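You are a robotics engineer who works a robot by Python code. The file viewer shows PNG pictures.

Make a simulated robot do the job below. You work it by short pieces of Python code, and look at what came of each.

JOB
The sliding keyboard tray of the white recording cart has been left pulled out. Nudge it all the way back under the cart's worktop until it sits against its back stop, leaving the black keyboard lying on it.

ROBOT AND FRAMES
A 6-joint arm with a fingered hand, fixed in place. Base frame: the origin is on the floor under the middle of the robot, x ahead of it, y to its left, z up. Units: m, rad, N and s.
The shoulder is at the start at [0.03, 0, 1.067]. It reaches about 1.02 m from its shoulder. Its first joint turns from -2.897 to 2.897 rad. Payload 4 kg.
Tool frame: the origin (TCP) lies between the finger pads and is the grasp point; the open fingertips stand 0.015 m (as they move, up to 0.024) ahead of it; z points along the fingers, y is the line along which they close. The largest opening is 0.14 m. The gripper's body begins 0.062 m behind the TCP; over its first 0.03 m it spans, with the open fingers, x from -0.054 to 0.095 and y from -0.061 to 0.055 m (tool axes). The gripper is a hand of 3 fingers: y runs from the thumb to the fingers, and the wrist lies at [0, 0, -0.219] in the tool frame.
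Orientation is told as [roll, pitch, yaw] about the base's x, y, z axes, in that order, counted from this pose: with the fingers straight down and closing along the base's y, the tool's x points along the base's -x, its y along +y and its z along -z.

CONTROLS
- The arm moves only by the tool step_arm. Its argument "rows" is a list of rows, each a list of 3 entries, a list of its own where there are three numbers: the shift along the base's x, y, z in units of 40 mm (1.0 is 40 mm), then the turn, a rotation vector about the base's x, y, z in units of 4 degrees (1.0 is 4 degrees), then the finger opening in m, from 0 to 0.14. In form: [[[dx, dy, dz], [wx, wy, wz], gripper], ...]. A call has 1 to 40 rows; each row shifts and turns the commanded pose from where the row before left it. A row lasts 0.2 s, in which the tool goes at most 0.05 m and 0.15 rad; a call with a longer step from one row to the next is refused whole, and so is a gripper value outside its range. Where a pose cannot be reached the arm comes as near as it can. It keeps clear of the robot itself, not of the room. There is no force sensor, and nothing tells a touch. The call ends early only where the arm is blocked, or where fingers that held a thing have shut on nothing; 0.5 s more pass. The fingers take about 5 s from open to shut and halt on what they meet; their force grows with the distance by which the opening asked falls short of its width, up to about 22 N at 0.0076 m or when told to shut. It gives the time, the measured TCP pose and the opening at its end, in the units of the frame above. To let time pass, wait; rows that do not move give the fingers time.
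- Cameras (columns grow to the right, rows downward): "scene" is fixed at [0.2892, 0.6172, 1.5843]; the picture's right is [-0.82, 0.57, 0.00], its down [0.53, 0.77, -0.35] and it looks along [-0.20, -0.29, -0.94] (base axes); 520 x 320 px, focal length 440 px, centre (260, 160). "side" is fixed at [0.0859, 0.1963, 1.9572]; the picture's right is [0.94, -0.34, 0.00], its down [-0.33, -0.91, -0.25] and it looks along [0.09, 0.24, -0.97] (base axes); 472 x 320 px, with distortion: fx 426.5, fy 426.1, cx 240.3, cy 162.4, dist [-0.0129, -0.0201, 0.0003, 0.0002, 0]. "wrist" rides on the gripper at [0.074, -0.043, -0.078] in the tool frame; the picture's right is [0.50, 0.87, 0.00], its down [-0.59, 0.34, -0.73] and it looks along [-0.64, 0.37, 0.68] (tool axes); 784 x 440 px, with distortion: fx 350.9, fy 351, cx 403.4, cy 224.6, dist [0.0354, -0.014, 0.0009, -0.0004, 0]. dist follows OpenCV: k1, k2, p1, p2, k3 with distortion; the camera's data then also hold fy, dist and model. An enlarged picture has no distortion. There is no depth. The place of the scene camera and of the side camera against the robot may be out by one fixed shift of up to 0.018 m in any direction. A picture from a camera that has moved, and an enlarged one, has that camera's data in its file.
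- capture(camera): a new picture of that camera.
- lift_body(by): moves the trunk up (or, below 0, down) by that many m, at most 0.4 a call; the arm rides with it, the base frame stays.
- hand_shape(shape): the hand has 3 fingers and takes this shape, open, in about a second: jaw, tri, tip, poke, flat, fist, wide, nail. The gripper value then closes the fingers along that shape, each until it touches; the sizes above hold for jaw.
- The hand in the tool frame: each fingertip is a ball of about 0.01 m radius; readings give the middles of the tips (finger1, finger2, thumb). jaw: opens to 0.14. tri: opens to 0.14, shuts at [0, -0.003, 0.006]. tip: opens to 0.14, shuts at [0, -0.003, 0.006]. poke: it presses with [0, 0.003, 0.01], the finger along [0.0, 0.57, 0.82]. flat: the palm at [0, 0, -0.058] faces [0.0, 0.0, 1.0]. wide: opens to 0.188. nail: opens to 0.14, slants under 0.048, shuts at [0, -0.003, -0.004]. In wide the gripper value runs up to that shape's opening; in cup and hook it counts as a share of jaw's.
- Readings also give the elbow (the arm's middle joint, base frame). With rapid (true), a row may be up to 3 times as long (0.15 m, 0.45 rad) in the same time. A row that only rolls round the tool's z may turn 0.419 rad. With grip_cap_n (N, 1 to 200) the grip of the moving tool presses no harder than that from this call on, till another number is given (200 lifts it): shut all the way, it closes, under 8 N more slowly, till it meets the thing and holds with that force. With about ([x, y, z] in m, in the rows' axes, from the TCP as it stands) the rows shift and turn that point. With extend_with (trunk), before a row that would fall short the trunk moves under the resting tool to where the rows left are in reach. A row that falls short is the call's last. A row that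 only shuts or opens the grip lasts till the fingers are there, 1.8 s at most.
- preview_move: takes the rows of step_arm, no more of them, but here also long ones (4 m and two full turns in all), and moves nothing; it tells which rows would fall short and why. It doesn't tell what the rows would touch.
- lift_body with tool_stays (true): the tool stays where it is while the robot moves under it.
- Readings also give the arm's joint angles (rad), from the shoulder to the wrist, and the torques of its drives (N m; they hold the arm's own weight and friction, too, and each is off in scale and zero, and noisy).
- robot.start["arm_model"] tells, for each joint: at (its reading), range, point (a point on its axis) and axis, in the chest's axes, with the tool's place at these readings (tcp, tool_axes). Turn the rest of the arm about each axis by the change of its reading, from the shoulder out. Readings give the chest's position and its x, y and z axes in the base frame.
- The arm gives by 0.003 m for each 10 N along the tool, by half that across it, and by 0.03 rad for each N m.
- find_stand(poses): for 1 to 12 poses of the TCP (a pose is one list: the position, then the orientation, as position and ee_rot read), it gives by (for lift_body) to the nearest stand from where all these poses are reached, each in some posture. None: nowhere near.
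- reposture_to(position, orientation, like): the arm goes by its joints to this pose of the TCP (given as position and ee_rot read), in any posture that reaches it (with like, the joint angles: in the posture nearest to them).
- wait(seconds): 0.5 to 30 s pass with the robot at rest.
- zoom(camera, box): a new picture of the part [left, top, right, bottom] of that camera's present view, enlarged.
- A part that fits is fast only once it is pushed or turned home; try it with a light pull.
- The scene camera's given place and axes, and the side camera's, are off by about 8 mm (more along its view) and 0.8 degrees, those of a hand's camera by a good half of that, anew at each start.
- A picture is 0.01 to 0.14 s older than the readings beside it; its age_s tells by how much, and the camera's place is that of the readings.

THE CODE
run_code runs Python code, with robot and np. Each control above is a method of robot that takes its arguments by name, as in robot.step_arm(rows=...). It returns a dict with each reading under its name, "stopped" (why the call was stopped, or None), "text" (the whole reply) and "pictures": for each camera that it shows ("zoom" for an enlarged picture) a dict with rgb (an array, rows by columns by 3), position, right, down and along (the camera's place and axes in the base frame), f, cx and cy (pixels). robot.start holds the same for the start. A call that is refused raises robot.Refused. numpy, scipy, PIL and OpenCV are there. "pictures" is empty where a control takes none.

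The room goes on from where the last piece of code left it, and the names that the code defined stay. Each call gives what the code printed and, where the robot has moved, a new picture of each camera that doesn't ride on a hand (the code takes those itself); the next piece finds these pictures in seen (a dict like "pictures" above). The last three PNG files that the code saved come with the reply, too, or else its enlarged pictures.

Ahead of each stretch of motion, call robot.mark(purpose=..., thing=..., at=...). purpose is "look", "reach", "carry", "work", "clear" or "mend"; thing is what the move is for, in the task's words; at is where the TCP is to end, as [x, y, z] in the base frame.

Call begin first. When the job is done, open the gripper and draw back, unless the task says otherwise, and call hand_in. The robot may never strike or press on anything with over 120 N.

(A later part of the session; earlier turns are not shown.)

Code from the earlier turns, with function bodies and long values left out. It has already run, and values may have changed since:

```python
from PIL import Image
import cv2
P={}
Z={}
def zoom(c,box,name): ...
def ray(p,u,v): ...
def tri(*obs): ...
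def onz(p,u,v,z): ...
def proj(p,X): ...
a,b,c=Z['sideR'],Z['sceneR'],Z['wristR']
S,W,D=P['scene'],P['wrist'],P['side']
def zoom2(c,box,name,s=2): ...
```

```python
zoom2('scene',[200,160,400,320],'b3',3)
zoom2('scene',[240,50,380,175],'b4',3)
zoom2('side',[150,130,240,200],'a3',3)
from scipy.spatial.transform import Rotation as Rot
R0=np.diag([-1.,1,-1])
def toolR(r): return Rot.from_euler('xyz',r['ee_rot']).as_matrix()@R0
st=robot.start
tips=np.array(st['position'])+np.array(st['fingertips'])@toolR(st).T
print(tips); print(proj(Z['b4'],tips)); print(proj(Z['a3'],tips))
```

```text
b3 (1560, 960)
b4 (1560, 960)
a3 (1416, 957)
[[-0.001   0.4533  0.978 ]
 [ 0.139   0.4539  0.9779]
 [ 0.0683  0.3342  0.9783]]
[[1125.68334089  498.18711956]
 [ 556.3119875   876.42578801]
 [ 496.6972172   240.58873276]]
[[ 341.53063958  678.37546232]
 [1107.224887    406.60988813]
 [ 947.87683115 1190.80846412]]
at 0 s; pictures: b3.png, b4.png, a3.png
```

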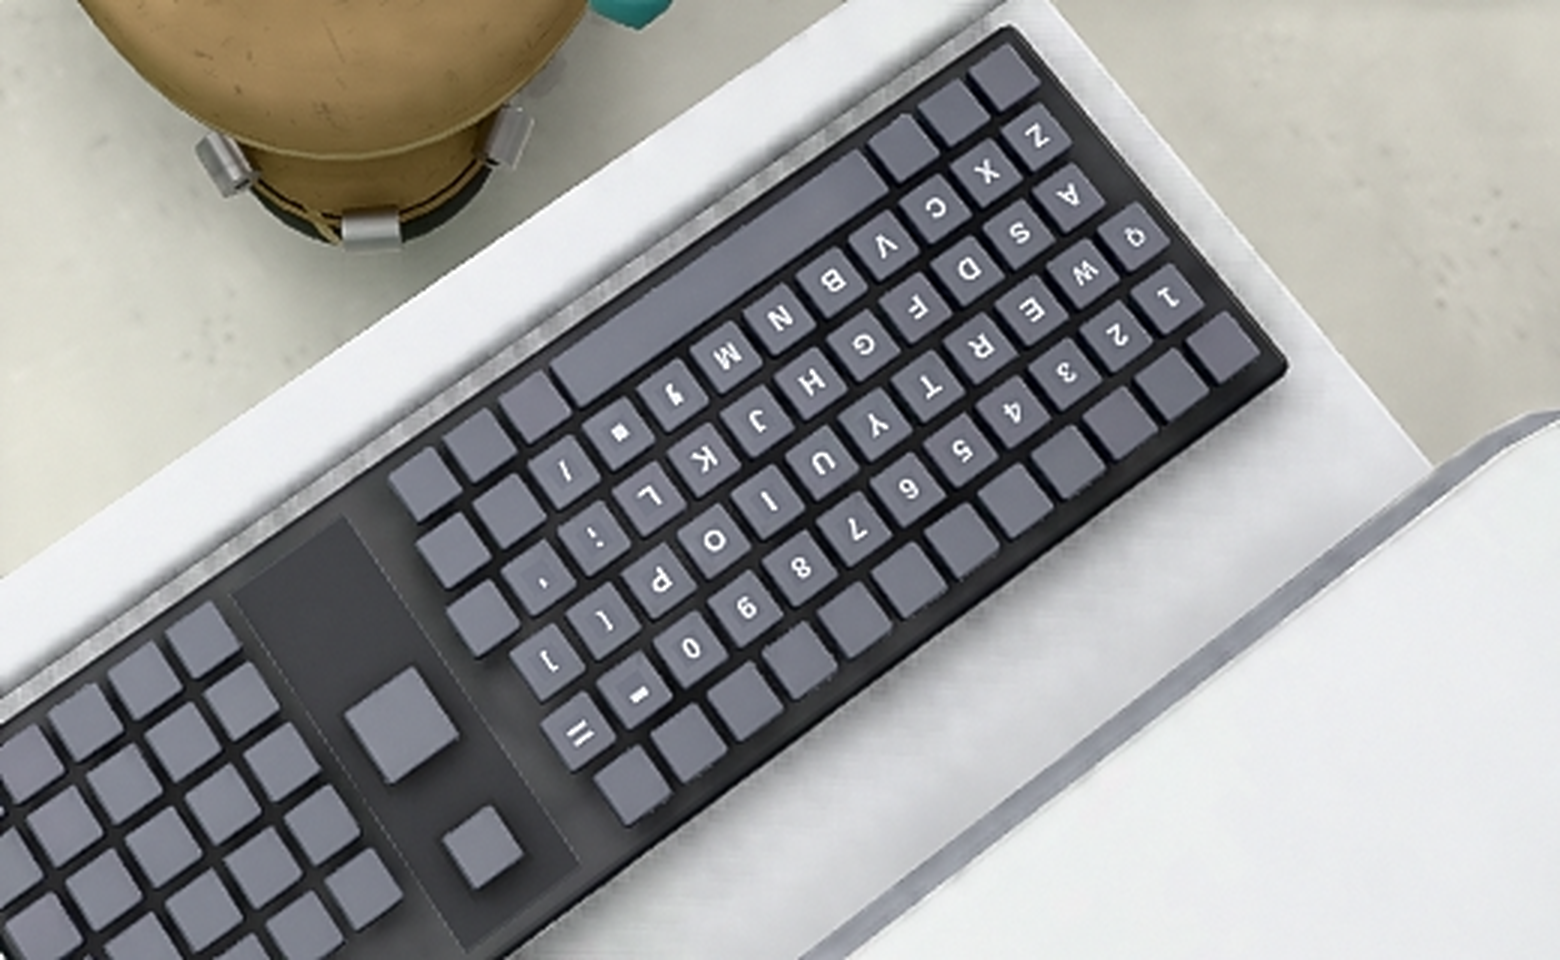

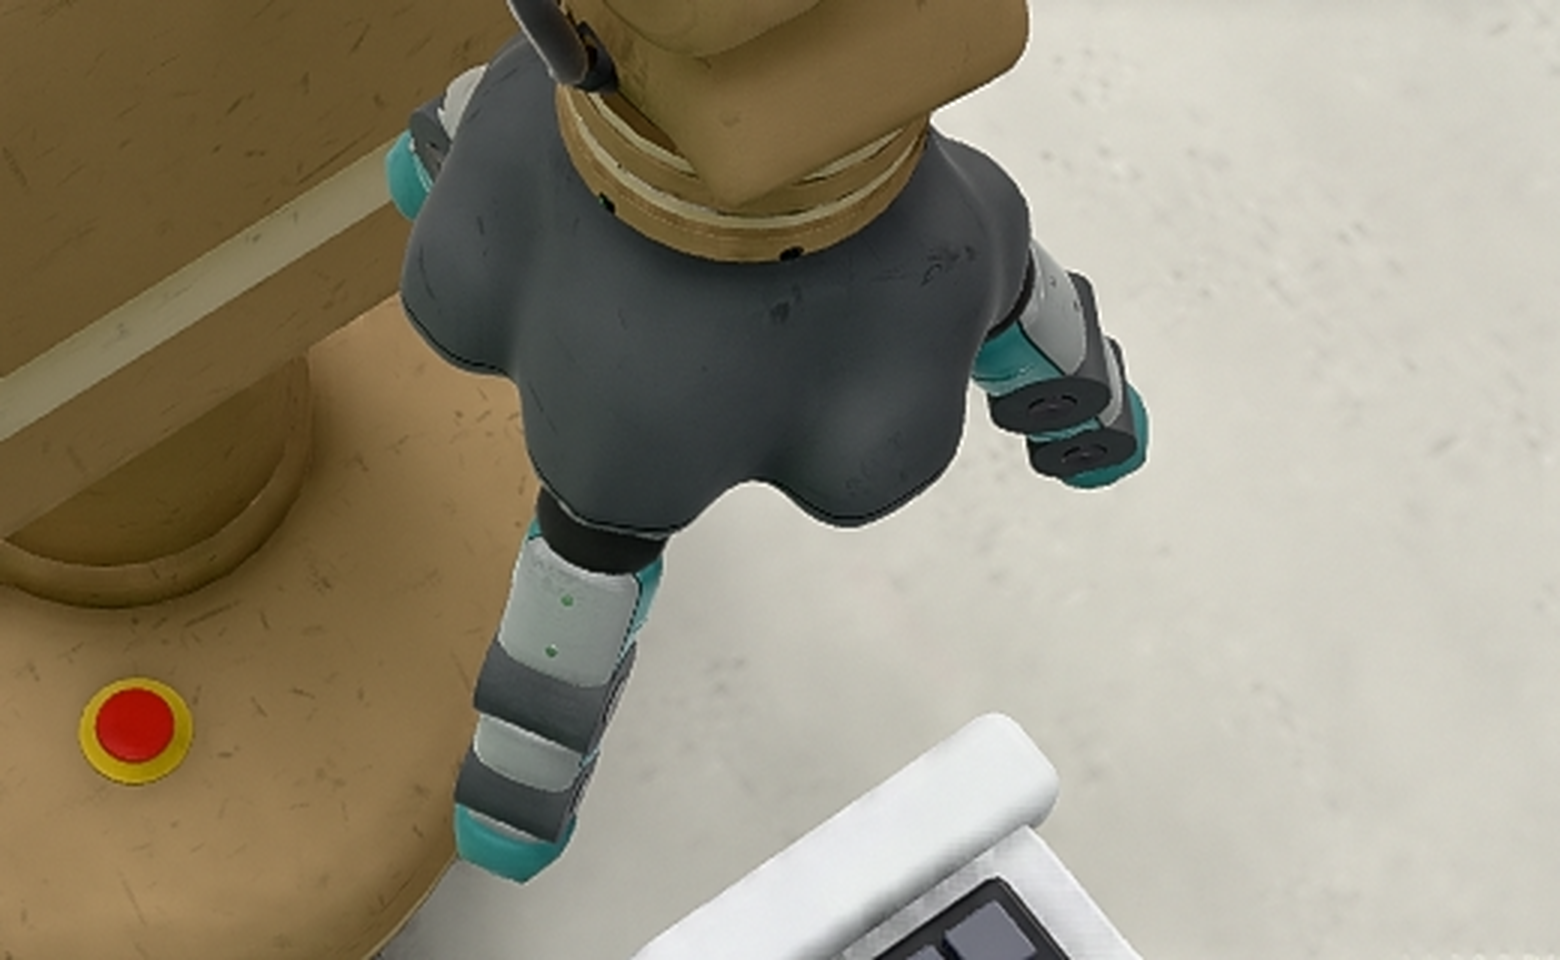

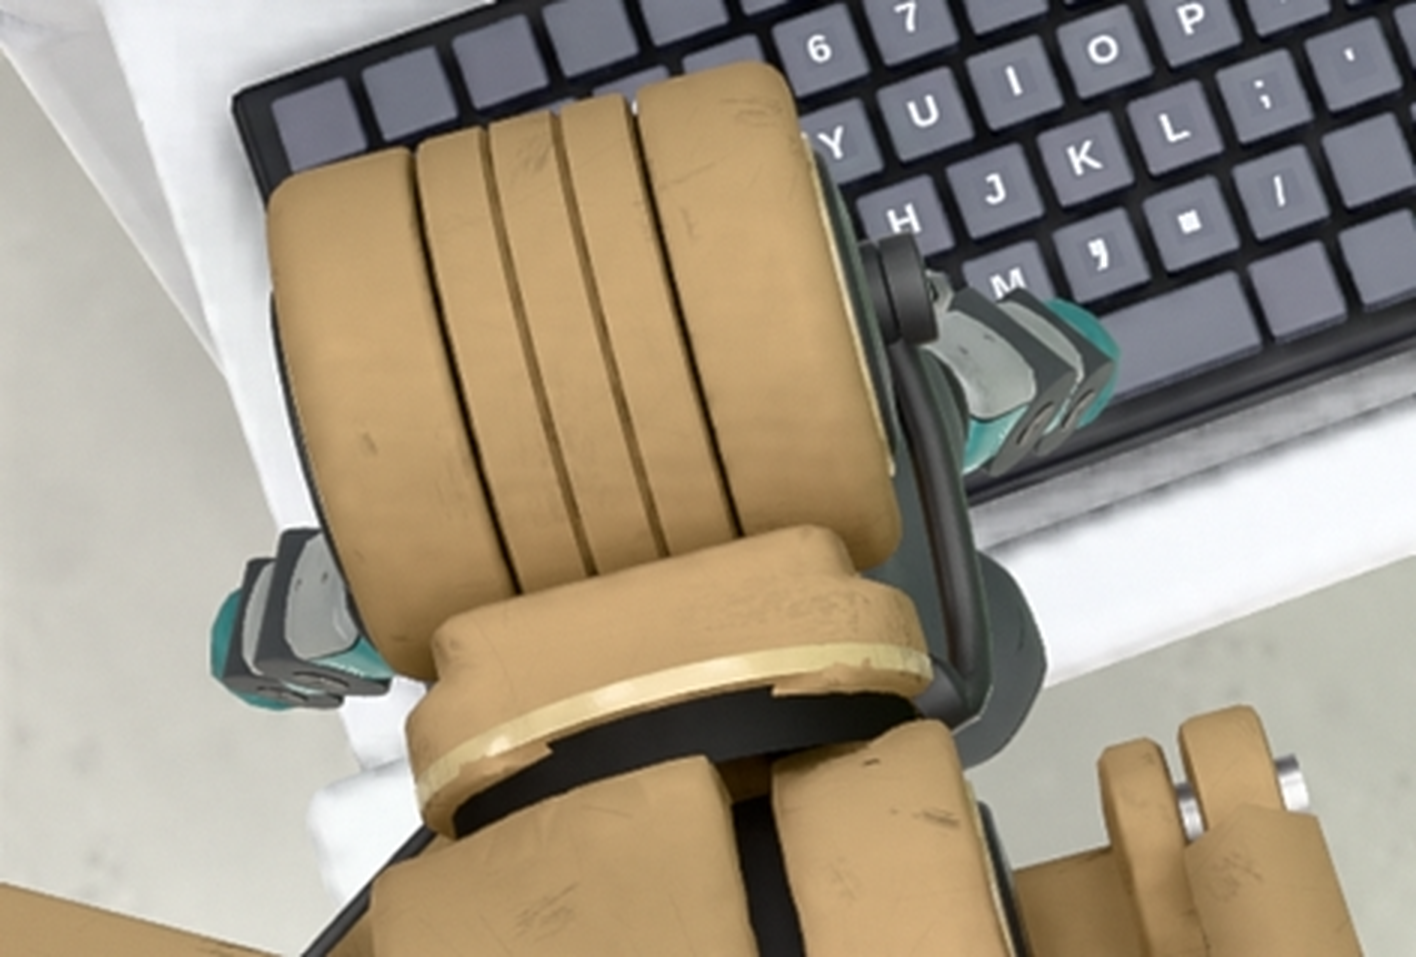

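```python
from scipy.optimize import least_squares
camof={'a':'side','b':'scene','c':'wrist'}
keys={
'Z':[('b3',1037,136),('c2',978,200)],
'Q':[('b3',1135,236),('c2',1118,275)],
'2':[('b3',1118,335),('c2',1090,392)],
'C':[('b3',936,207),('c2',849,343)],
'G':[('b3',864,345),('c2',792,504)],
'6':[('b3',909,489),('c2',864,598),('a2',205,527)],
'O':[('b3',714,541),('c2',692,686),('a2',489,527)],
'.':[('b3',620,432),('c2',577,648),('a2',575,699)],
'0':[('b3',692,648),('c2',697,749),('a2',562,402)],
'=':[('b3',580,733),('c2',630,811),('a2',738,336)],
'big':[('b3',402,724),('c2',502,840),('a2',970,405)],
'nfl':[('b3',204,640),('c1',1143,298),('a2',1209,577),('a1',74,522)],
'nfr':[('b1',962,466),('c1',868,636),('a1',565,346)],
'nfr2':[('b1',1208,875),('c1',1176,720),('a1',458,101)],
}
free={
'traycornR':[('b1',622,440)],
'panel_fr':[('b3',232,595),('c1',1138,169),('a2',1160,637)],
}
del free['traycornR']
tipobs=[('b4',0,1095,432),('b4',1,515,828),('b4',2,440,178),('a3',0,272,648),('a3',1,1060,362)]
def corr(p,d):
    q=dict(p); R=Rot.from_rotvec(d[3:]).as_matrix()
    q['position']=p['position']+d[:3]
    for k in ['right','down','along']: q[k]=R@p[k]
    return q
kn=list(keys)
X0=np.array([tri(*[(Z[n],u,v) for n,u,v in keys[k]])[0] for k in kn])
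def unpack(x):
    com=x[18:21]
    dd={'a':x[0:6].copy(),'b':x[6:12].copy(),'c':x[12:18].copy()}
    dd['a'][:3]+=com; dd['b'][:3]+=com
    return dd,x[21],x[22:].reshape(-1,2)
def res(x):
    dd,zk,xy=unpack(x); r=[]
    for i,k in enumerate(kn):
        X=np.r_[xy[i],zk]
        for n,u,v in keys[k]:
            q=corr(Z[n],dd[n[0]]); dist=np.linalg.norm(X-q['position'])
            r+=list((proj(q,X)[0]-[u,v])/q['f']*dist/0.0004)
    for n,i,u,v in tipobs:
        q=corr(Z[n],dd[n[0]]); dist=np.linalg.norm(tips[i]-q['position'])
        r+=list((proj(q,tips[i])[0]-[u,v])/q['f']*dist/0.002)
    s=np.array([.005]*3+[.008]*3)
    r+=list(x[0:6]/s)+list(x[6:12]/s)+list(x[12:18]/(s*.55))+list(x[18:21]/.008)
    return np.array(r)
sol=least_squares(res,np.r_[np.zeros(21),.82,X0[:,:2].ravel()])
dd,zk,xy=unpack(sol.x); cov=np.linalg.inv(sol.jac.T@sol.jac)
print(sol.cost,dd,zk,np.sqrt(cov[21,21])); print(dict(zip(kn,xy.round(4).tolist())))
print(sol.fun.round(1))
C=lambda n: corr(Z[n],dd[n[0]])
print('panel',tri(*[(C(n),u,v) for n,u,v in free['panel_fr']]))
```

```text
12.014127942623698 {'a': array([ 0.00118415, -0.00049516, -0.01499929, -0.00420574, -0.00439529,
       -0.004199  ]), 'b': array([-0.00469229,  0.00621705, -0.01195159,  0.00355924, -0.00394013,
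       -0.00723264]), 'c': array([-0.00019134, -0.00021905, -0.00114249, -0.00193163,  0.00032098,
        0.00029491])} 0.8152773577441961 0.003115730759984085
{'Z': [0.0284, 0.5168], 'Q': [0.0242, 0.5576], '2': [0.0473, 0.5777], 'C': [0.0671, 0.5167], 'G': [0.1098, 0.5374], '6': [0.1247, 0.5782], 'O': [0.179, 0.5581], '.': [0.183, 0.5175], '0': [0.202, 0.5784], '=': [0.2409, 0.5793], 'big': [0.2798, 0.549], 'nfl': [0.3127, 0.4976], 'nfr': [0.3902, 0.4978], 'nfr2': [0.39, 0.5383]}
[ 0.1 -0.1 -0.   0.1 -0.1 -0.   0.1  0.  -0.1 -0.2  0.2  0.3 -0.5  0.3
  0.3 -0.3 -0.2 -0.2  0.3  0.2  0.1 -0.1 -0.3 -0.4  0.  -0.5  0.5  0.
 -0.3 -0.1  0.3 -0.1 -0.   0.6  0.4 -0.6  0.5  0.5 -0.1  0.3 -0.3 -0.7
 -0.2 -0.3  0.4  0.3 -0.3 -0.3  0.2  0.1  0.8  0.3 -1.5  1.3 -1.   0.2
 -0.5 -0.5  0.4  1.   0.3  0.3 -0.7 -0.2 -0.5 -0.   0.4 -0.7  0.  -0.1
  0.  -0.3  0.5  0.   0.4 -0.  -0.3  0.5 -0.  -0.4  1.3  0.3  0.8  0.
 -0.1  0.7  0.5 -0.6 -0.7 -0.5 -0.5 -0.5 -0.6  0.8 -0.1  0.4 -0.5 -0.9
 -0.1 -0.1 -0.4 -0.4  0.1  0.1 -0.2  0.3 -1.4]
panel (array([0.2999, 0.4907, 0.8089]), [0.0002, 0.0004, 0.0003])
at 0 s; pictures: none, as the robot has not moved
```

```python
sil={'a1':[(60,955),(400,833),(700,722),(1000,612),(1030,575),(1036,545),(1015,480),(990,435),(945,418),(900,430),(775,473),(400,607),(0,755)],
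'b1':[(697,0),(450,170),(205,342),(170,385),(165,420),(210,510),(262,600),(330,640),(385,632),(500,553),(615,473)],
'b2':[(0,575),(300,368),(605,162),(645,150),(690,170),(790,285),(805,325),(790,395),(745,438)],
'c1':[(667,0),(520,240),(370,490),(350,565),(365,607),(400,628),(500,654),(545,648),(580,610),(640,525),(800,305),(1010,5)],
'c2':[(662,0),(400,432),(122,884)],'a3':[(310,810),(335,895),(350,778)]}
def sdf(Pts,x):
    c=x[:3];R=Rot.from_euler('z',x[3]).as_matrix();h=x[4:7];r=x[7]
    q=np.abs((Pts-c)@R)-(h-r)
    return np.linalg.norm(np.maximum(q,0),axis=1)+np.minimum(q.max(1),0)-r
rays=[ray(C(n),u,v) for n in sil for u,v in sil[n]]
zs=np.linspace(.74,.86,1500)
def r2(x): return np.array([sdf(o+np.outer((zs-o[2])/d[2],d),x).min() for o,d in rays])*1000
s2=least_squares(r2,[.21,.465,.795,0,.23,.011,.012,.005],x_scale=.01,diff_step=None)
print(s2.x.round(4),s2.fun.round(1)); lip=s2.x
for z in [.79,.795,.80]:
    print(z,'R edge',onz(C('b1'),622,475,z),onz(C('b1'),900,958,z),onz(C('a1'),770,455,z),onz(C('a1'),572,0,z),onz(corr(Z['sideR'],dd['a']),208,60,z),onz(C('c1'),690,542,z),onz(corr(Z['wristR'],dd['c']),590,306,z))
    print(z,'L edge',onz(C('b2'),760,465,z),onz(C('b2'),1168,958,z),onz(C('b3'),1432,466,z),onz(C('c2'),1115,0,z),onz(C('c2'),1335,192,z))
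zoom2('side',[115,65,215,135],'a4',3)
zoom2('scene',[370,205,520,320],'b5',3)
zoom2('wrist',[410,230,640,440],'c3',2)
```

```text
[0.2132 0.4596 0.7859 0.0038 0.237  0.0143 0.0128 0.007 ] [ 0.2  0.4  0.1  0.1  0.3  0.2  0.8  0.3 -0.5 -0.1  0.1  0.2 -0.3  0.2
  0.1 -0.2 -0.3 -0.4 -0.6 -0.5  0.3  0.  -0.1 -0.1 -0.1  0.  -0.2  0.1
  0.1  0.3  0.1  0.8  0.1 -0.2 -0.2 -0.   0.2 -0.1  0.2  0.1  0.1  0.1
  0.   0.2 -0.2  0.5 -0.3 -0.4 -0.4 -0.5 -0.4]
0.79 R edge [0.4187 0.4771 0.79  ] [0.4191 0.526  0.79  ] [0.4192 0.4783 0.79  ] [0.419  0.5552 0.79  ] [0.4176 0.6882 0.79  ] [0.4217 0.4828 0.79  ] [0.4203 0.737  0.79  ]
0.79 L edge [-0.011   0.4782  0.79  ] [-0.0113  0.5405  0.79  ] [-0.0116  0.6605  0.79  ] [-0.0117  0.524   0.79  ] [-0.0118  0.6036  0.79  ]
0.795 R edge [0.4179 0.478  0.795 ] [0.4183 0.5266 0.795 ] [0.4178 0.477  0.795 ] [0.4175 0.5536 0.795 ] [0.4162 0.6861 0.795 ] [0.4138 0.4807 0.795 ] [0.4125 0.7302 0.795 ]
0.795 L edge [-0.0091  0.4791  0.795 ] [-0.0094  0.541   0.795 ] [-0.0097  0.6603  0.795 ] [-0.0116  0.5211  0.795 ] [-0.0117  0.5993  0.795 ]
0.8 R edge [0.417  0.4789 0.8   ] [0.4174 0.5273 0.8   ] [0.4163 0.4758 0.8   ] [0.4161 0.5521 0.8   ] [0.4148 0.6839 0.8   ] [0.4059 0.4786 0.8   ] [0.4046 0.7234 0.8   ]
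0.8 L edge [-0.0072  0.48    0.8   ] [-0.0075  0.5416  0.8   ] [-0.0078  0.6601  0.8   ] [-0.0115  0.5183  0.8   ] [-0.0116  0.595   0.8   ]
a4 (1416, 957)
b5 (1560, 960)
c3 (1568, 886)
at 0 s; pictures: a4.png, b5.png, c3.png
```

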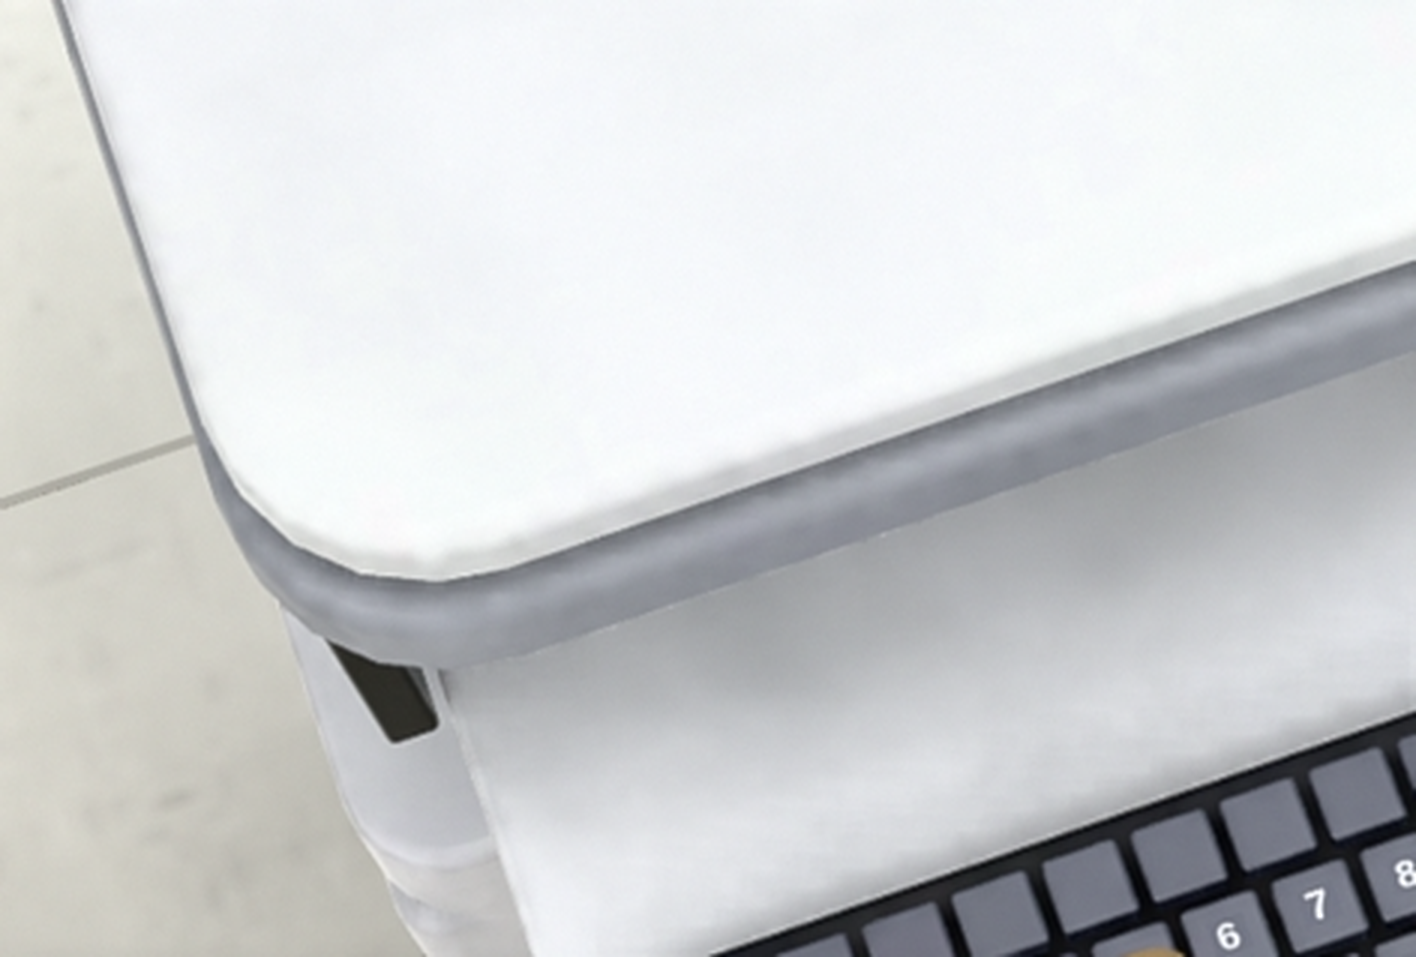

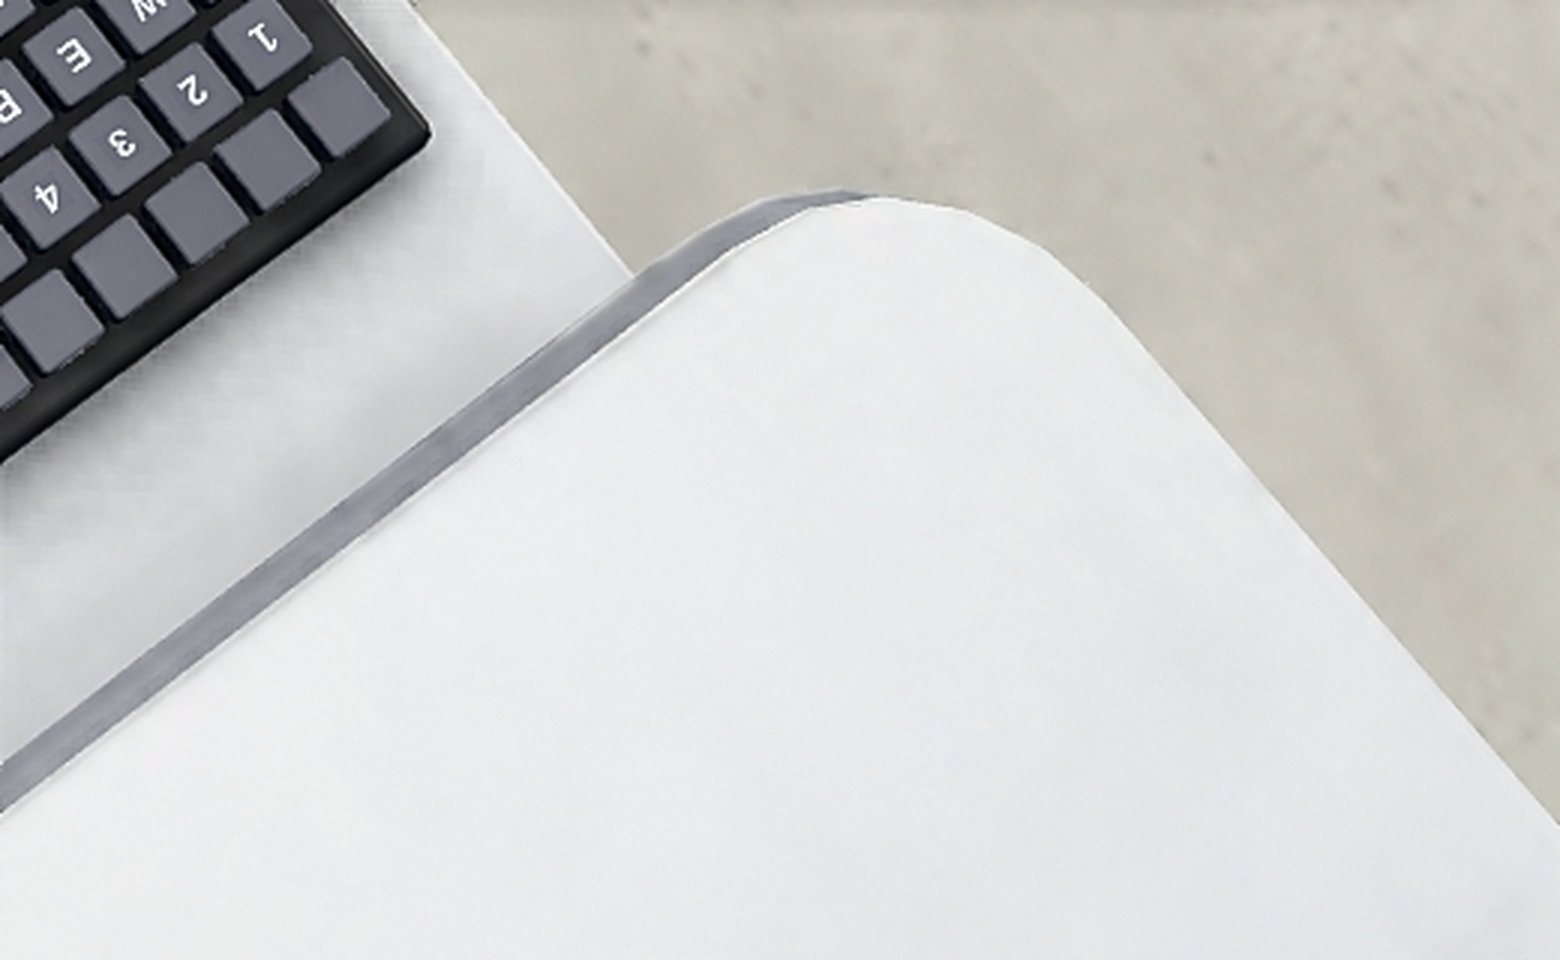

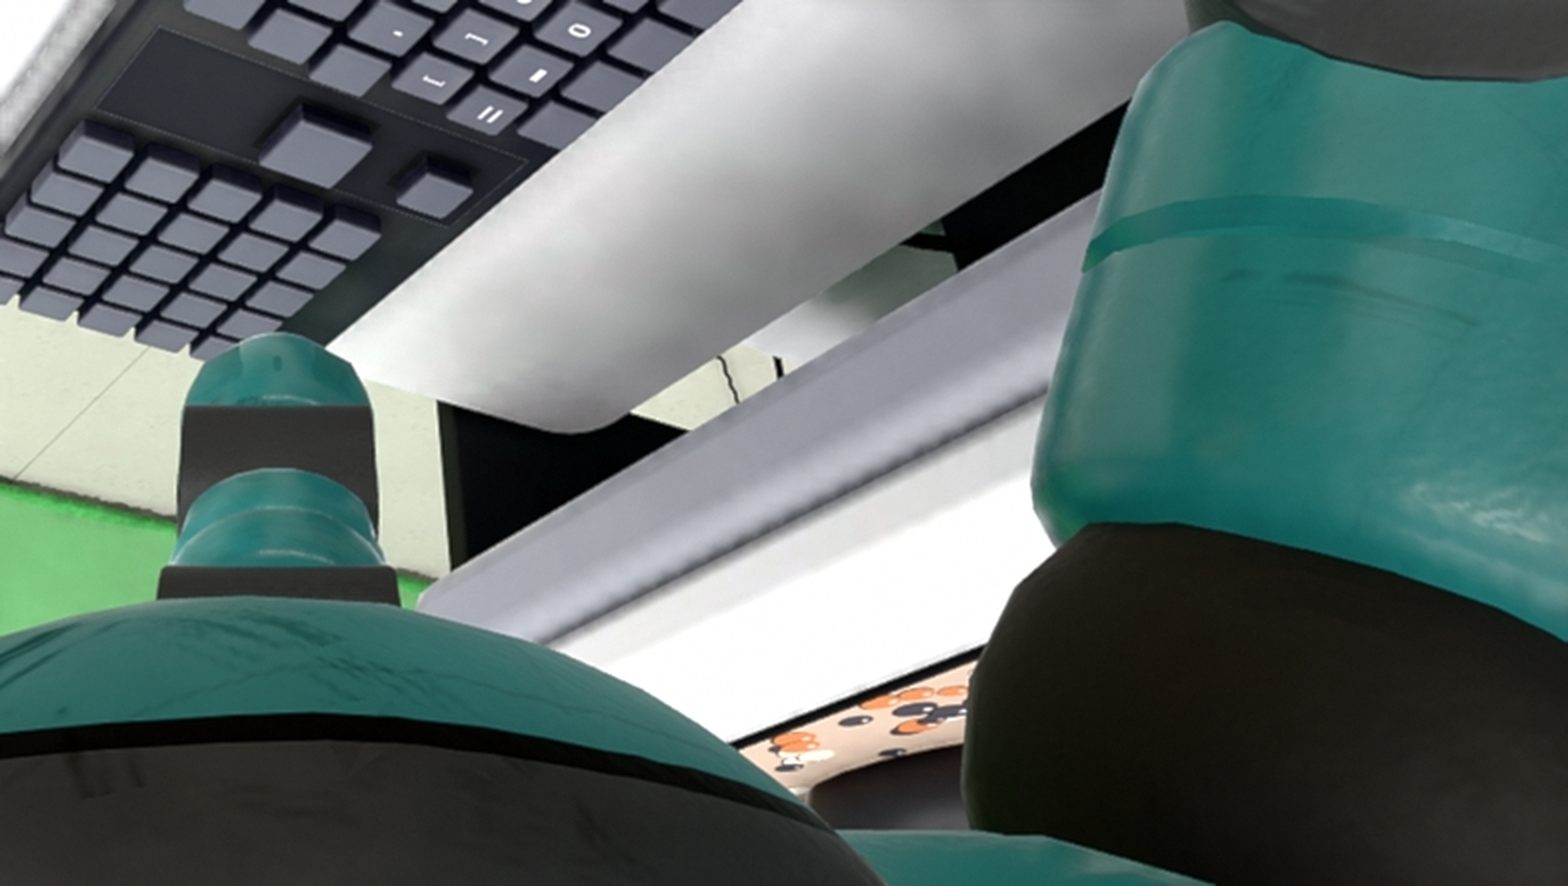

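```python
def line2(p,u,v):
    o,d=ray(p,u,v); return o[1:],d[1:]
def inter(A,B):
    (o1,d1),(o2,d2)=line2(*A),line2(*B); t=np.linalg.solve(np.c_[d1,-d2],o2-o1); return (o1+t[0]*d1).round(4)
print('grey front/bottom (scene,wrist)',inter((C('b5'),300,530),(C('c3'),780,378)))
print('grey bottom (side,wrist)',inter((C('a4'),1100,462),(C('c3'),780,378)))
print('white/grey (side,wrist)',inter((C('a4'),1100,367),(C('c3'),800,520)))
print('white top (side,wrist)',inter((C('a4'),1100,335),(C('c3'),800,573)))
print('white (scene,wrist)',inter((C('b5'),300,580),(C('c3'),800,573)))
print('pad front',inter((corr(Z['sideT'],dd['a']),120,149),(C('c3'),860,700)))
def onx(p,u,v,x):
    o,d=ray(p,u,v); return (o+d*(x-o[0])/d[0]).round(4)
for uv in [(440,400),(452,402),(466,560),(632,413),(690,430)]: print(uv,onx(C('c3'),*uv,.425))
print('tray back',onz(C('c3'),700,370,.791),onz(C('c3'),1100,118,.791))
for z in [.77,.785]: print('rail L',onz(C('a4'),393,742,z),onz(C('a4'),437,727,z))
for z in [.96,.98]: print(z,onz(C('b5'),0,765,z),onz(C('b5'),600,300,z),onz(C('b3'),800,958,z),onz(C('b5'),1300,525,z),onz(C('a4'),100,100,z))
```

```text
grey front/bottom (scene,wrist) [0.6571 0.876 ]
grey bottom (side,wrist) [0.6598 0.8743]
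white/grey (side,wrist) [0.6638 0.9078]
white top (side,wrist) [0.665 0.919]
white (scene,wrist) [0.6614 0.9207]
pad front [0.7217 0.9292]
(440, 400) [0.425  0.6937 0.7877]
(452, 402) [0.425  0.6994 0.7871]
(466, 560) [0.425  0.6995 0.8484]
(632, 413) [0.425  0.7931 0.7681]
(690, 430) [0.425  0.8249 0.7679]
tray back [0.3523 0.7594 0.791 ] [0.1773 0.7573 0.791 ]
rail L [-0.0272  0.6961  0.77  ] [-0.0174  0.6962  0.77  ]
rail L [-0.0258  0.6897  0.785 ] [-0.0161  0.6898  0.785 ]
0.96 [0.1876 0.6537 0.96  ] [0.0599 0.653  0.96  ] [0.2375 0.6539 0.96  ] [-0.0089  0.7461  0.96  ] [-0.0227  0.7539  0.96  ]
0.98 [0.1908 0.6527 0.98  ] [0.0673 0.652  0.98  ] [0.239  0.6529 0.98  ] [6.000e-04 7.421e-01 9.800e-01] [-0.0205  0.7425  0.98  ]
at 0 s; pictures: none, as the robot has not moved
```

```python
p0=np.array(st['position'])
for roll in [60,70,75]:
    tgt=np.array([.205,.402,.785])
    rows=[[list((tgt-p0)/.04/10),[roll/4/10,0,0],0.0]]*10+[[[0,1,0],[0,0,0],0.0]]*8
    r=robot.preview_move(rows=rows); print(roll,r['text'])
```

```text
60 would fall short: row 5, 6, 7, 8, 9, 10, 11, 12, 13, 14, 15, 16, 17, 18 (row 5: the arm would meet the robot's body; short by 0.021 m and 0.087 rad; another posture of the arm reaches the last pose; with extend_with the robot looks for a place from which the rows are in reach)
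fingertips at the last pose, as now bent (base frame): [[0.135, 0.746, 0.818], [0.275, 0.747, 0.818], [0.205, 0.687, 0.714]]
70 would fall short: row 5, 6, 7, 8, 9, 10, 11, 12, 13, 14, 15, 16, 17, 18 (row 5: the arm would meet the robot's body; short by 0.023 m and 0.122 rad; another posture of the arm reaches the last pose; with extend_with the robot looks for a place from which the rows are in reach)
fingertips at the last pose, as now bent (base frame): [[0.135, 0.741, 0.821], [0.275, 0.741, 0.822], [0.205, 0.7, 0.709]]
75 would fall short: row 5, 6, 7, 8, 9, 10, 11, 12, 13, 14, 15, 16, 17, 18 (row 5: the arm can't take that pose from this posture; short by 0.024 m and 0.122 rad; another posture of the arm reaches the last pose; with extend_with the robot looks for a place from which the rows are in reach)
fingertips at the last pose, as now bent (base frame): [[0.135, 0.737, 0.823], [0.275, 0.737, 0.823], [0.205, 0.706, 0.707]]
at 0 s; pictures: scene, side
```

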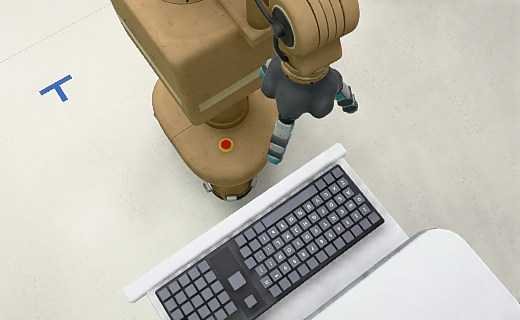

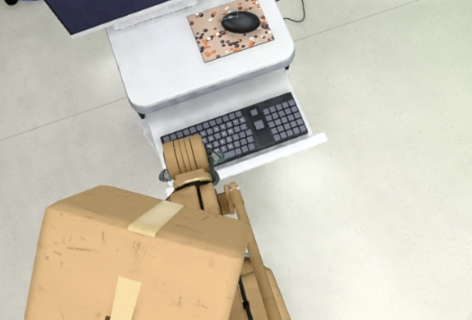

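```python
TIP=np.array([0,.005,.006])
def pose(tip,roll):
    R=Rot.from_euler('x',roll,degrees=True).as_matrix()@R0
    return np.array(tip)-R@TIP,roll
def mkrows(cur,poses,g=0.0):
    rows=[];p,a=cur
    for q,b in poses:
        rows.append([[float(v) for v in (q-p)/.04],[float((b-a)/4),0,0],g]);p,a=q,b
    return rows
def q24(p,roll,zc=1.066):
    a=np.radians(roll);w=p-.219*np.array([0,np.sin(a),-np.cos(a)])
    r=np.hypot(w[0]-.03,w[1])-.1;z=w[2]-zc;d=np.hypot(r,z);ph=np.arctan2(r,z)
    return ph-np.arccos((.364**2+d*d-.336**2)/(2*.364*d)),ph+np.arccos((.336**2+d*d-.364**2)/(2*.336*d))
XP=.225
rollof=lambda y: float(np.interp(y,[.415,.45,.50,.55,.60,.65,.70,.74],[3,10,21,32,44,57,68,73]))
for y in np.r_[.415,np.arange(.45,.76,.025)]:
    p,a=pose([XP,y,.785],rollof(y));th=np.radians(90-a)
    print(round(y,3),round(a),np.round(q24(p,a),3),'edge off axis',round((.657-p[1])*np.sin(th)+(.874-p[2])*np.cos(th),3))
p1,a1=pose([XP,.415,.785],3)
N=24; s=np.arange(1,N+1)/N; s=s*s*(3-2*s)
reach=[(p0+(p1-p0)*t+np.array([0,-.008,0])*np.sin(np.pi*t**2),a1*t) for t in s]
push=[pose([XP,y,.785],rollof(y)) for y in np.linspace(.435,.735,16)]
print(robot.preview_move(rows=mkrows((p0,0),reach+push))['text'])
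```

```text
0.415 3 [0.752 2.856] edge off axis 0.251
0.45 10 [0.77  2.848] edge off axis 0.224
0.475 16 [0.789 2.852] edge off axis 0.204
0.5 21 [0.814 2.859] edge off axis 0.183
0.525 27 [0.845 2.868] edge off axis 0.163
0.55 32 [0.882 2.877] edge off axis 0.143
0.575 38 [0.926 2.891] edge off axis 0.124
0.6 44 [0.977 2.902] edge off axis 0.108
0.625 51 [1.036 2.914] edge off axis 0.094
0.65 57 [1.1  2.92] edge off axis 0.083
0.675 63 [1.16  2.907] edge off axis 0.076
0.7 68 [1.224 2.887] edge off axis 0.071
0.725 71 [1.269 2.843] edge off axis 0.067
0.75 73 [1.306 2.787] edge off axis 0.063
would fall short: row 3, 4, 5, 6, 7, 8, 9, 10, 11, 12, 13, 14, 15, 16, 17, 18, 19, 20, 21, 22, 23, 25, 26, 27, 28, 29, 30, 31, 32, 33, 34, 36, 37, 38, 39, 40 (row 3: the arm would meet the robot's body; short by 0.006 m and 0.0 rad; another posture of the arm reaches the last pose; with extend_with the robot looks for a place from which the rows are in reach)
fingertips at the last pose, as now bent (base frame): [[0.156, 0.745, 0.82], [0.296, 0.745, 0.82], [0.226, 0.709, 0.705]]
at 0 s; pictures: scene, side
```

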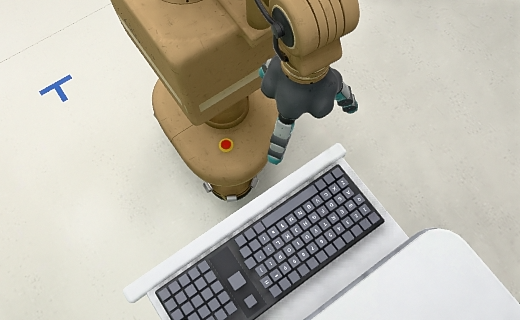

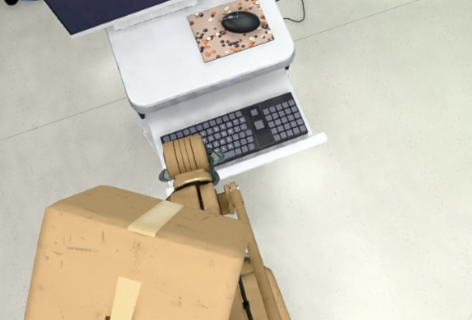

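```python
def pv(rows):
    return robot.preview_move(rows=rows)['text'].split('\n')[0]
for d in [(.03,0,0),(-.03,0,0),(0,.03,0),(0,-.03,0),(0,0,.03),(0,0,-.03),(0,0,-.1),(0,0,-.2),(.1,0,0),(.15,0,0),(.15,0,-.2),(.03,.03,-.03),(.08,0,-.1),(.03,0,-.1)]:
    print(d,pv([[list(np.array(d)/.04),[0,0,0],0.0]]))
print(robot.find_stand(poses=[list(p1)+[np.radians(3),0,0]])['text'])
```

```text
(0.03, 0, 0) would fall short: row 1 (row 1: the arm would meet the robot's body; short by 0.024 m and 0.0 rad; the last pose is in reach with the trunk moved by 0.05 m; with extend_with the robot looks for a place from which the rows are in reach)
(-0.03, 0, 0) would fall short: row 1 (row 1: the arm would meet the robot's body; short by 0.03 m and 0.0 rad; no clear posture reaches the last pose from here; it does with the tool turned by [0.192, 0.192, 0.0] rad about the base axes; with extend_with the robot looks for a place from which the rows are in reach)
(0, 0.03, 0) would fall short: row 1 (row 1: the arm would meet the robot's body; short by 0.027 m and 0.0 rad; no clear posture reaches the last pose from here; it does with the tool turned by [0.192, 0.192, 0.0] rad about the base axes; with extend_with the robot looks for a place from which the rows are in reach)
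(0, -0.03, 0) every row is in reach
(0, 0, 0.03) every row is in reach
(0, 0, -0.03) would fall short: row 1 (row 1: the arm would meet the robot's body; short by 0.023 m and 0.0 rad; the last pose is in reach with the trunk moved by -0.05 m; with extend_with the robot looks for a place from which the rows are in reach)
(0, 0, -0.1) would fall short: row 1 (row 1: the arm would meet the robot's body; short by 0.093 m and 0.0 rad; no clear posture reaches the last pose from here; it does with the tool turned by [-0.367, 0.367, 0.0] rad about the base axes; with extend_with the robot looks for a place from which the rows are in reach)
(0, 0, -0.2) would fall short: row 1 (row 1: the arm would meet the robot's body; short by 0.193 m and 0.0 rad; no clear posture reaches the last pose from here; it does with the tool turned by [-0.262, 0.0, 0.0] rad about the base axes; with extend_with the robot looks for a place from which the rows are in reach)
(0.1, 0, 0) would fall short: row 1 (row 1: the arm would meet the robot's body; short by 0.094 m and 0.0 rad; another posture of the arm reaches the last pose; with extend_with the robot looks for a place from which the rows are in reach)
(0.15, 0, 0) would fall short: row 1 (row 1: the arm would meet the robot's body; short by 0.144 m and 0.0 rad; another posture of the arm reaches the last pose; with extend_with the robot looks for a place from which the rows are in reach)
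(0.15, 0, -0.2) would fall short: row 1 (row 1: the arm would meet the robot's body; short by 0.246 m and 0.0 rad; another posture of the arm reaches the last pose; with extend_with the robot looks for a place from which the rows are in reach)
(0.03, 0.03, -0.03) would fall short: row 1 (row 1: the arm would meet the robot's body; short by 0.049 m and 0.0 rad; no clear posture reaches the last pose from here; it does with the tool turned by [0.192, 0.192, 0.0] rad about the base axes; with extend_with the robot looks for a place from which the rows are in reach)
(0.08, 0, -0.1) would fall short: row 1 (row 1: the arm would meet the robot's body; short by 0.124 m and 0.0 rad; the last pose is in reach with the trunk moved by 0.05 m; with extend_with the robot looks for a place from which the rows are in reach)
(0.03, 0, -0.1) would fall short: row 1 (row 1: the arm would meet the robot's body; short by 0.1 m and 0.0 rad; the last pose is in reach with the trunk moved by -0.05 m; with extend_with the robot looks for a place from which the rows are in reach)
by: 0.0
at 0 s; pictures: scene, side
```

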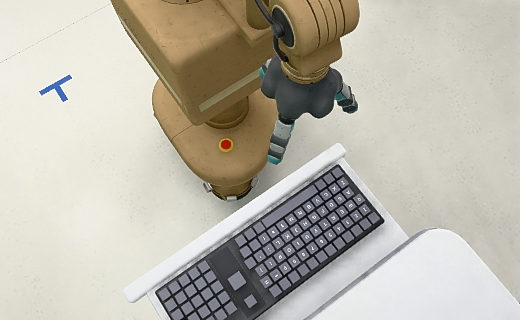

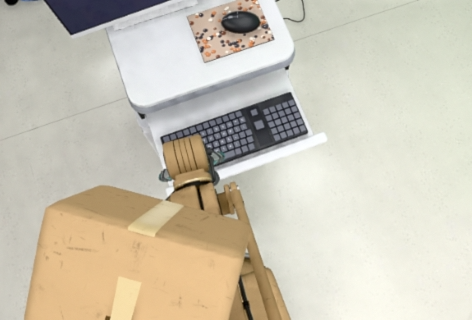

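```python
import time,re
def cls(t):
    if t.startswith('every'): return 'OK '
    w='b' if "body" in t else 'p'
    if 'another posture' in t: return w+'A '
    if 'trunk moved' in t: return w+'T '
    return w+'- '
t0=time.time()
for z in [1.03,.984,.93,.85,.79]:
    print('z',z)
    for y in [.50,.45,.41,.38,.35]:
        print(y,''.join(cls(pv([[list((np.array([x,y,z])-p0)/.04),[0,0,0],0.0]])) for x in [0.02,.07,.11,.15,.19,.23,.28]))
    if time.time()-t0>100: break
print(time.time()-t0)
```

```text
z 1.03
0.5 b- bT bT bT bT bT bT 
0.45 b- b- bT bT bA bA bA 
0.41 b- OK OK OK bA bA bA 
0.38 b- OK OK OK OK OK OK 
0.35 b- OK OK OK OK OK OK 
z 0.984
0.5 b- bT bT bT bT bT bA 
0.45 b- b- bT bT bT bT bA 
0.41 b- OK bT bA bA bA bA 
0.38 b- OK OK OK OK OK bA 
0.35 b- OK OK OK OK OK OK 
z 0.93
0.5 b- bT bT bT bA bA bA 
0.45 b- b- bT bT bT bT bA 
0.41 b- bA bA bT bT bT bA 
0.38 b- OK bA bA bA bT bA 
0.35 b- OK OK OK OK OK OK 
z 0.85
0.5 b- bT bT bA bA bA bA 
0.45 b- b- bA bA bA bA bA 
0.41 b- b- bA bA bA bA bA 
0.38 b- b- b- b- bA bA bA 
0.35 b- bT bT bT b- bA bA 
z 0.79
0.5 b- bA bA bA bA bA bA 
0.45 b- b- bA bA bA bA bA 
0.41 b- b- bT bA bA bA bA 
0.38 b- b- bT bT bT bA bA 
0.35 b- b- b- b- bT bT bA 
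44.52434229850769
at 0 s; pictures: scene, side
```

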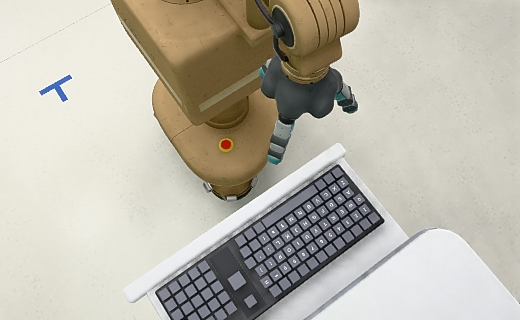

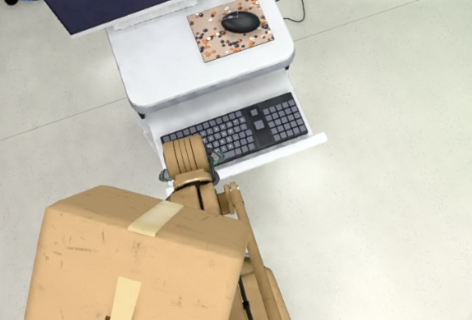

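```python
def fk(az,q2,q4):
    r=.364*np.sin(q2)+.336*np.sin(q4)+.1; z=1.066+.364*np.cos(q2)+.336*np.cos(q4)-.219
    return np.array([.03+r*np.cos(np.radians(az)),r*np.sin(np.radians(az)),z])
for az in [35,40,45,50,55,60,65,70]:
    pre=[fk(80,.08,2.29),fk((80+az)/2,.08,2.29),fk(az,.08,2.29)]
    qs=np.arange(.15,1.2,.05)
    pts=pre+[fk(az,q,2.29+.45*min(1,q/.7)) for q in qs]
    t=pv(mkrows((p0,0),[(p,0) for p in pts]))
    m=re.search(r'\(row (\d+)',t)
    print(az,(round(qs[int(m.group(1))-4],2) if m else None),t[:260])
```

```text
35 None every row is in reach
40 None every row is in reach
45 None every row is in reach
50 None every row is in reach
55 None every row is in reach
60 None every row is in reach
65 0.3 would fall short: row 7, 8, 9, 10, 11, 12, 13, 14, 15, 16, 17, 18, 19, 20, 21, 22, 23, 24 (row 7: the arm would meet the robot's body; short by 0.004 m and 0.0 rad; another posture of the arm reaches the last pose; with extend_with the robot looks for a place 
70 0.35 would fall short: row 8, 9, 10, 11, 12, 13, 14, 15, 16, 17, 18, 19, 20, 21, 22, 23, 24 (row 8: the arm would meet the robot's body; short by 0.015 m and 0.0 rad; another posture of the arm reaches the last pose; with extend_with the robot looks for a place fro
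at 0 s; pictures: scene, side
```

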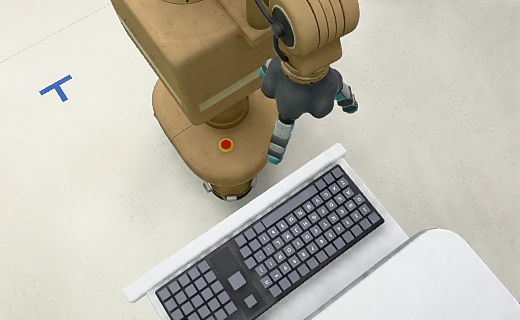

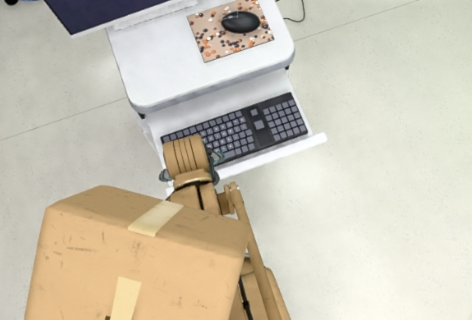

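```python
q4f=lambda q:2.29+.55*min(1,q/.7)
for q in [.15,.2,.25,.3,.35,.4,.5,.6,.7,.75,.8,.9,1.0,1.1,1.25]:
    pre=[fk(80,.08,2.29),fk(68,.08,2.29),fk(56,.08,2.29),fk(56,q/2,q4f(q/2)),fk(56,q,q4f(q))]
    azs=np.arange(58,86,1.)
    pts=pre+[fk(az,q,q4f(q)) for az in azs]
    t=pv(mkrows((p0,0),[(p,0) for p in pts]))
    m=re.search(r'\(row (\d+)',t)
    print(q,(azs[int(m.group(1))-6] if m else None),t[t.find('('):][:80])
```

```text
0.15 None h
0.2 None h
0.25 78.0 (row 26: the arm would meet the robot's body; short by 0.004 m and 0.0 rad; no c
0.3 63.0 (row 11: the arm would meet the robot's body; short by 0.008 m and 0.0 rad; no c
0.35 62.0 (row 10: the arm would meet the robot's body; short by 0.005 m and 0.0 rad; no c
0.4 62.0 (row 10: the arm would meet the robot's body; short by 0.006 m and 0.0 rad; no c
0.5 63.0 (row 11: the arm would meet the robot's body; short by 0.008 m and 0.0 rad; no c
0.6 82.0 (row 30: the arm would meet the robot's body; short by 0.011 m and 0.0 rad; no c
0.7 82.0 (row 30: the arm would meet the robot's body; short by 0.009 m and 0.0 rad; no c
0.75 83.0 (row 31: the arm would meet the robot's body; short by 0.008 m and 0.0 rad; no c
0.8 None h
0.9 None h
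1.0 None h
1.1 None h
1.25 None h
at 0 s; pictures: scene, side
```

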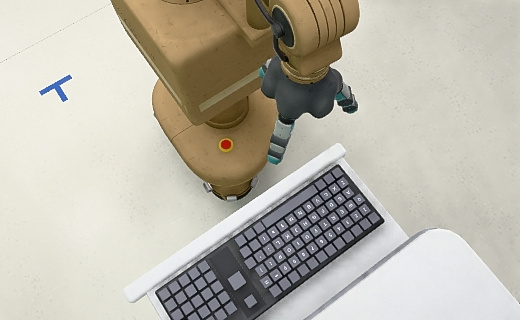

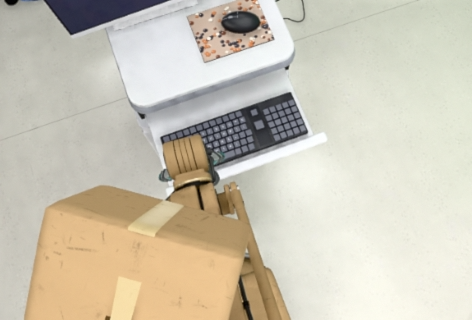

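```python
from scipy.interpolate import CubicSpline
XP=.23
rollof=lambda y: float(np.interp(y,[.415,.45,.50,.55,.60,.65,.70,.74],[3,10,20,31,42,53.5,67,73]))
p1,a1=pose([XP,.415,.785],3)
Wp=np.array([p0,fk(72,.16,2.35),fk(61,.23,2.45),fk(58.5,.40,2.62),fk(60,.58,2.76),p1])
u=np.r_[0,np.cumsum(np.linalg.norm(np.diff(Wp,axis=0),axis=1))];print(u)
cs=CubicSpline(u/u[-1],Wp,bc_type='natural')
N=24; s=np.arange(1,N+1)/N; s=.6*s*s*(3-2*s)+.4*s
reach=[(cs(t),a1*t) for t in s]
print(np.round([r[0] for r in reach],3))
push=[pose([XP,y,.785],rollof(y)) for y in np.linspace(.435,.735,16)]
print(robot.preview_move(rows=mkrows((p0,0),reach+push))['text'])
```

```text
[0.         0.09263904 0.17362759 0.2294916  0.2841704  0.34978478]
[[0.075 0.411 0.983]
 [0.083 0.408 0.982]
 [0.092 0.404 0.98 ]
 [0.103 0.399 0.978]
 [0.116 0.394 0.976]
 [0.129 0.388 0.974]
 [0.144 0.381 0.972]
 [0.161 0.374 0.969]
 [0.178 0.366 0.966]
 [0.195 0.358 0.961]
 [0.21  0.352 0.953]
 [0.223 0.347 0.942]
 [0.233 0.346 0.926]
 [0.24  0.346 0.908]
 [0.244 0.349 0.89 ]
 [0.245 0.354 0.872]
 [0.244 0.359 0.856]
 [0.243 0.367 0.841]
 [0.24  0.375 0.829]
 [0.238 0.383 0.818]
 [0.235 0.391 0.809]
 [0.233 0.399 0.802]
 [0.231 0.405 0.796]
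 [0.23  0.41  0.791]]
every row is in reach
fingertips at the last pose, as now bent (base frame): [[0.16, 0.745, 0.82], [0.3, 0.745, 0.82], [0.23, 0.709, 0.705]]
at 0 s; pictures: scene, side
```

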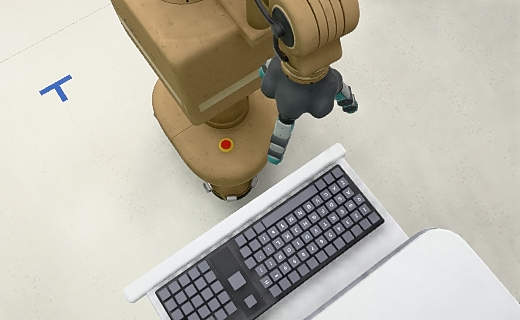

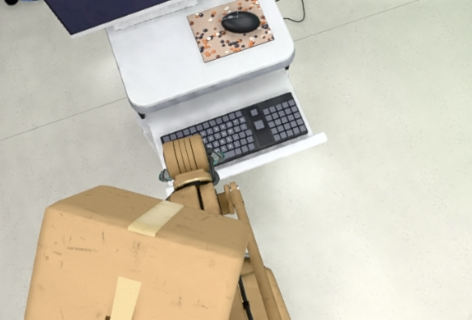

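```python
robot.mark(purpose='reach',thing='keyboard tray',at=[float(v) for v in p1])
r=robot.step_arm(rows=mkrows((p0,0),reach)); print(r['text']); cur=reach[-1]; LOG=[r]
w=robot.capture(camera='wrist')['pictures']['wrist']; Z['cW1']=w
Image.fromarray(w['rgb']).resize((1568,880),Image.LANCZOS).save('w1.png')
zoom2('scene',[110,130,370,320],'b6',3)
```

```text
time_s: 5.3
position: [0.2308, 0.4089, 0.7905]
ee_rot: [0.05, -0.005, 0.004]
width: 0.0096
shape: jaw
fingertips: [[0.013, 0.0073, 0.0089], [-0.0129, 0.0064, 0.0084], [0.0, -0.0088, 0.0036]]
joint angles: [-1.107, 0.754, 0.0, 2.854, 0.019, 1.524, -0.468]
joint torques: [0.23, -18.76, -0.01, -5.07, 0.16, 0.06, 0.02]
elbow: [0.1407, 0.2236, 1.3314]
joints allow a turn about the tool's z of: [3.491, -2.443]
trunk travel left (down, up): [-0.066, 0.524]
chest position: [0.0008, -0.0009, 1.0658]
chest axes: [[1.0, 0.0, -0.0001], [0.0, 1.0, -0.0002], [0.0001, 0.0002, 1.0]]
b6 (1560, 960)
at 6 s; pictures: scene, side, w1.png, b6.png
```

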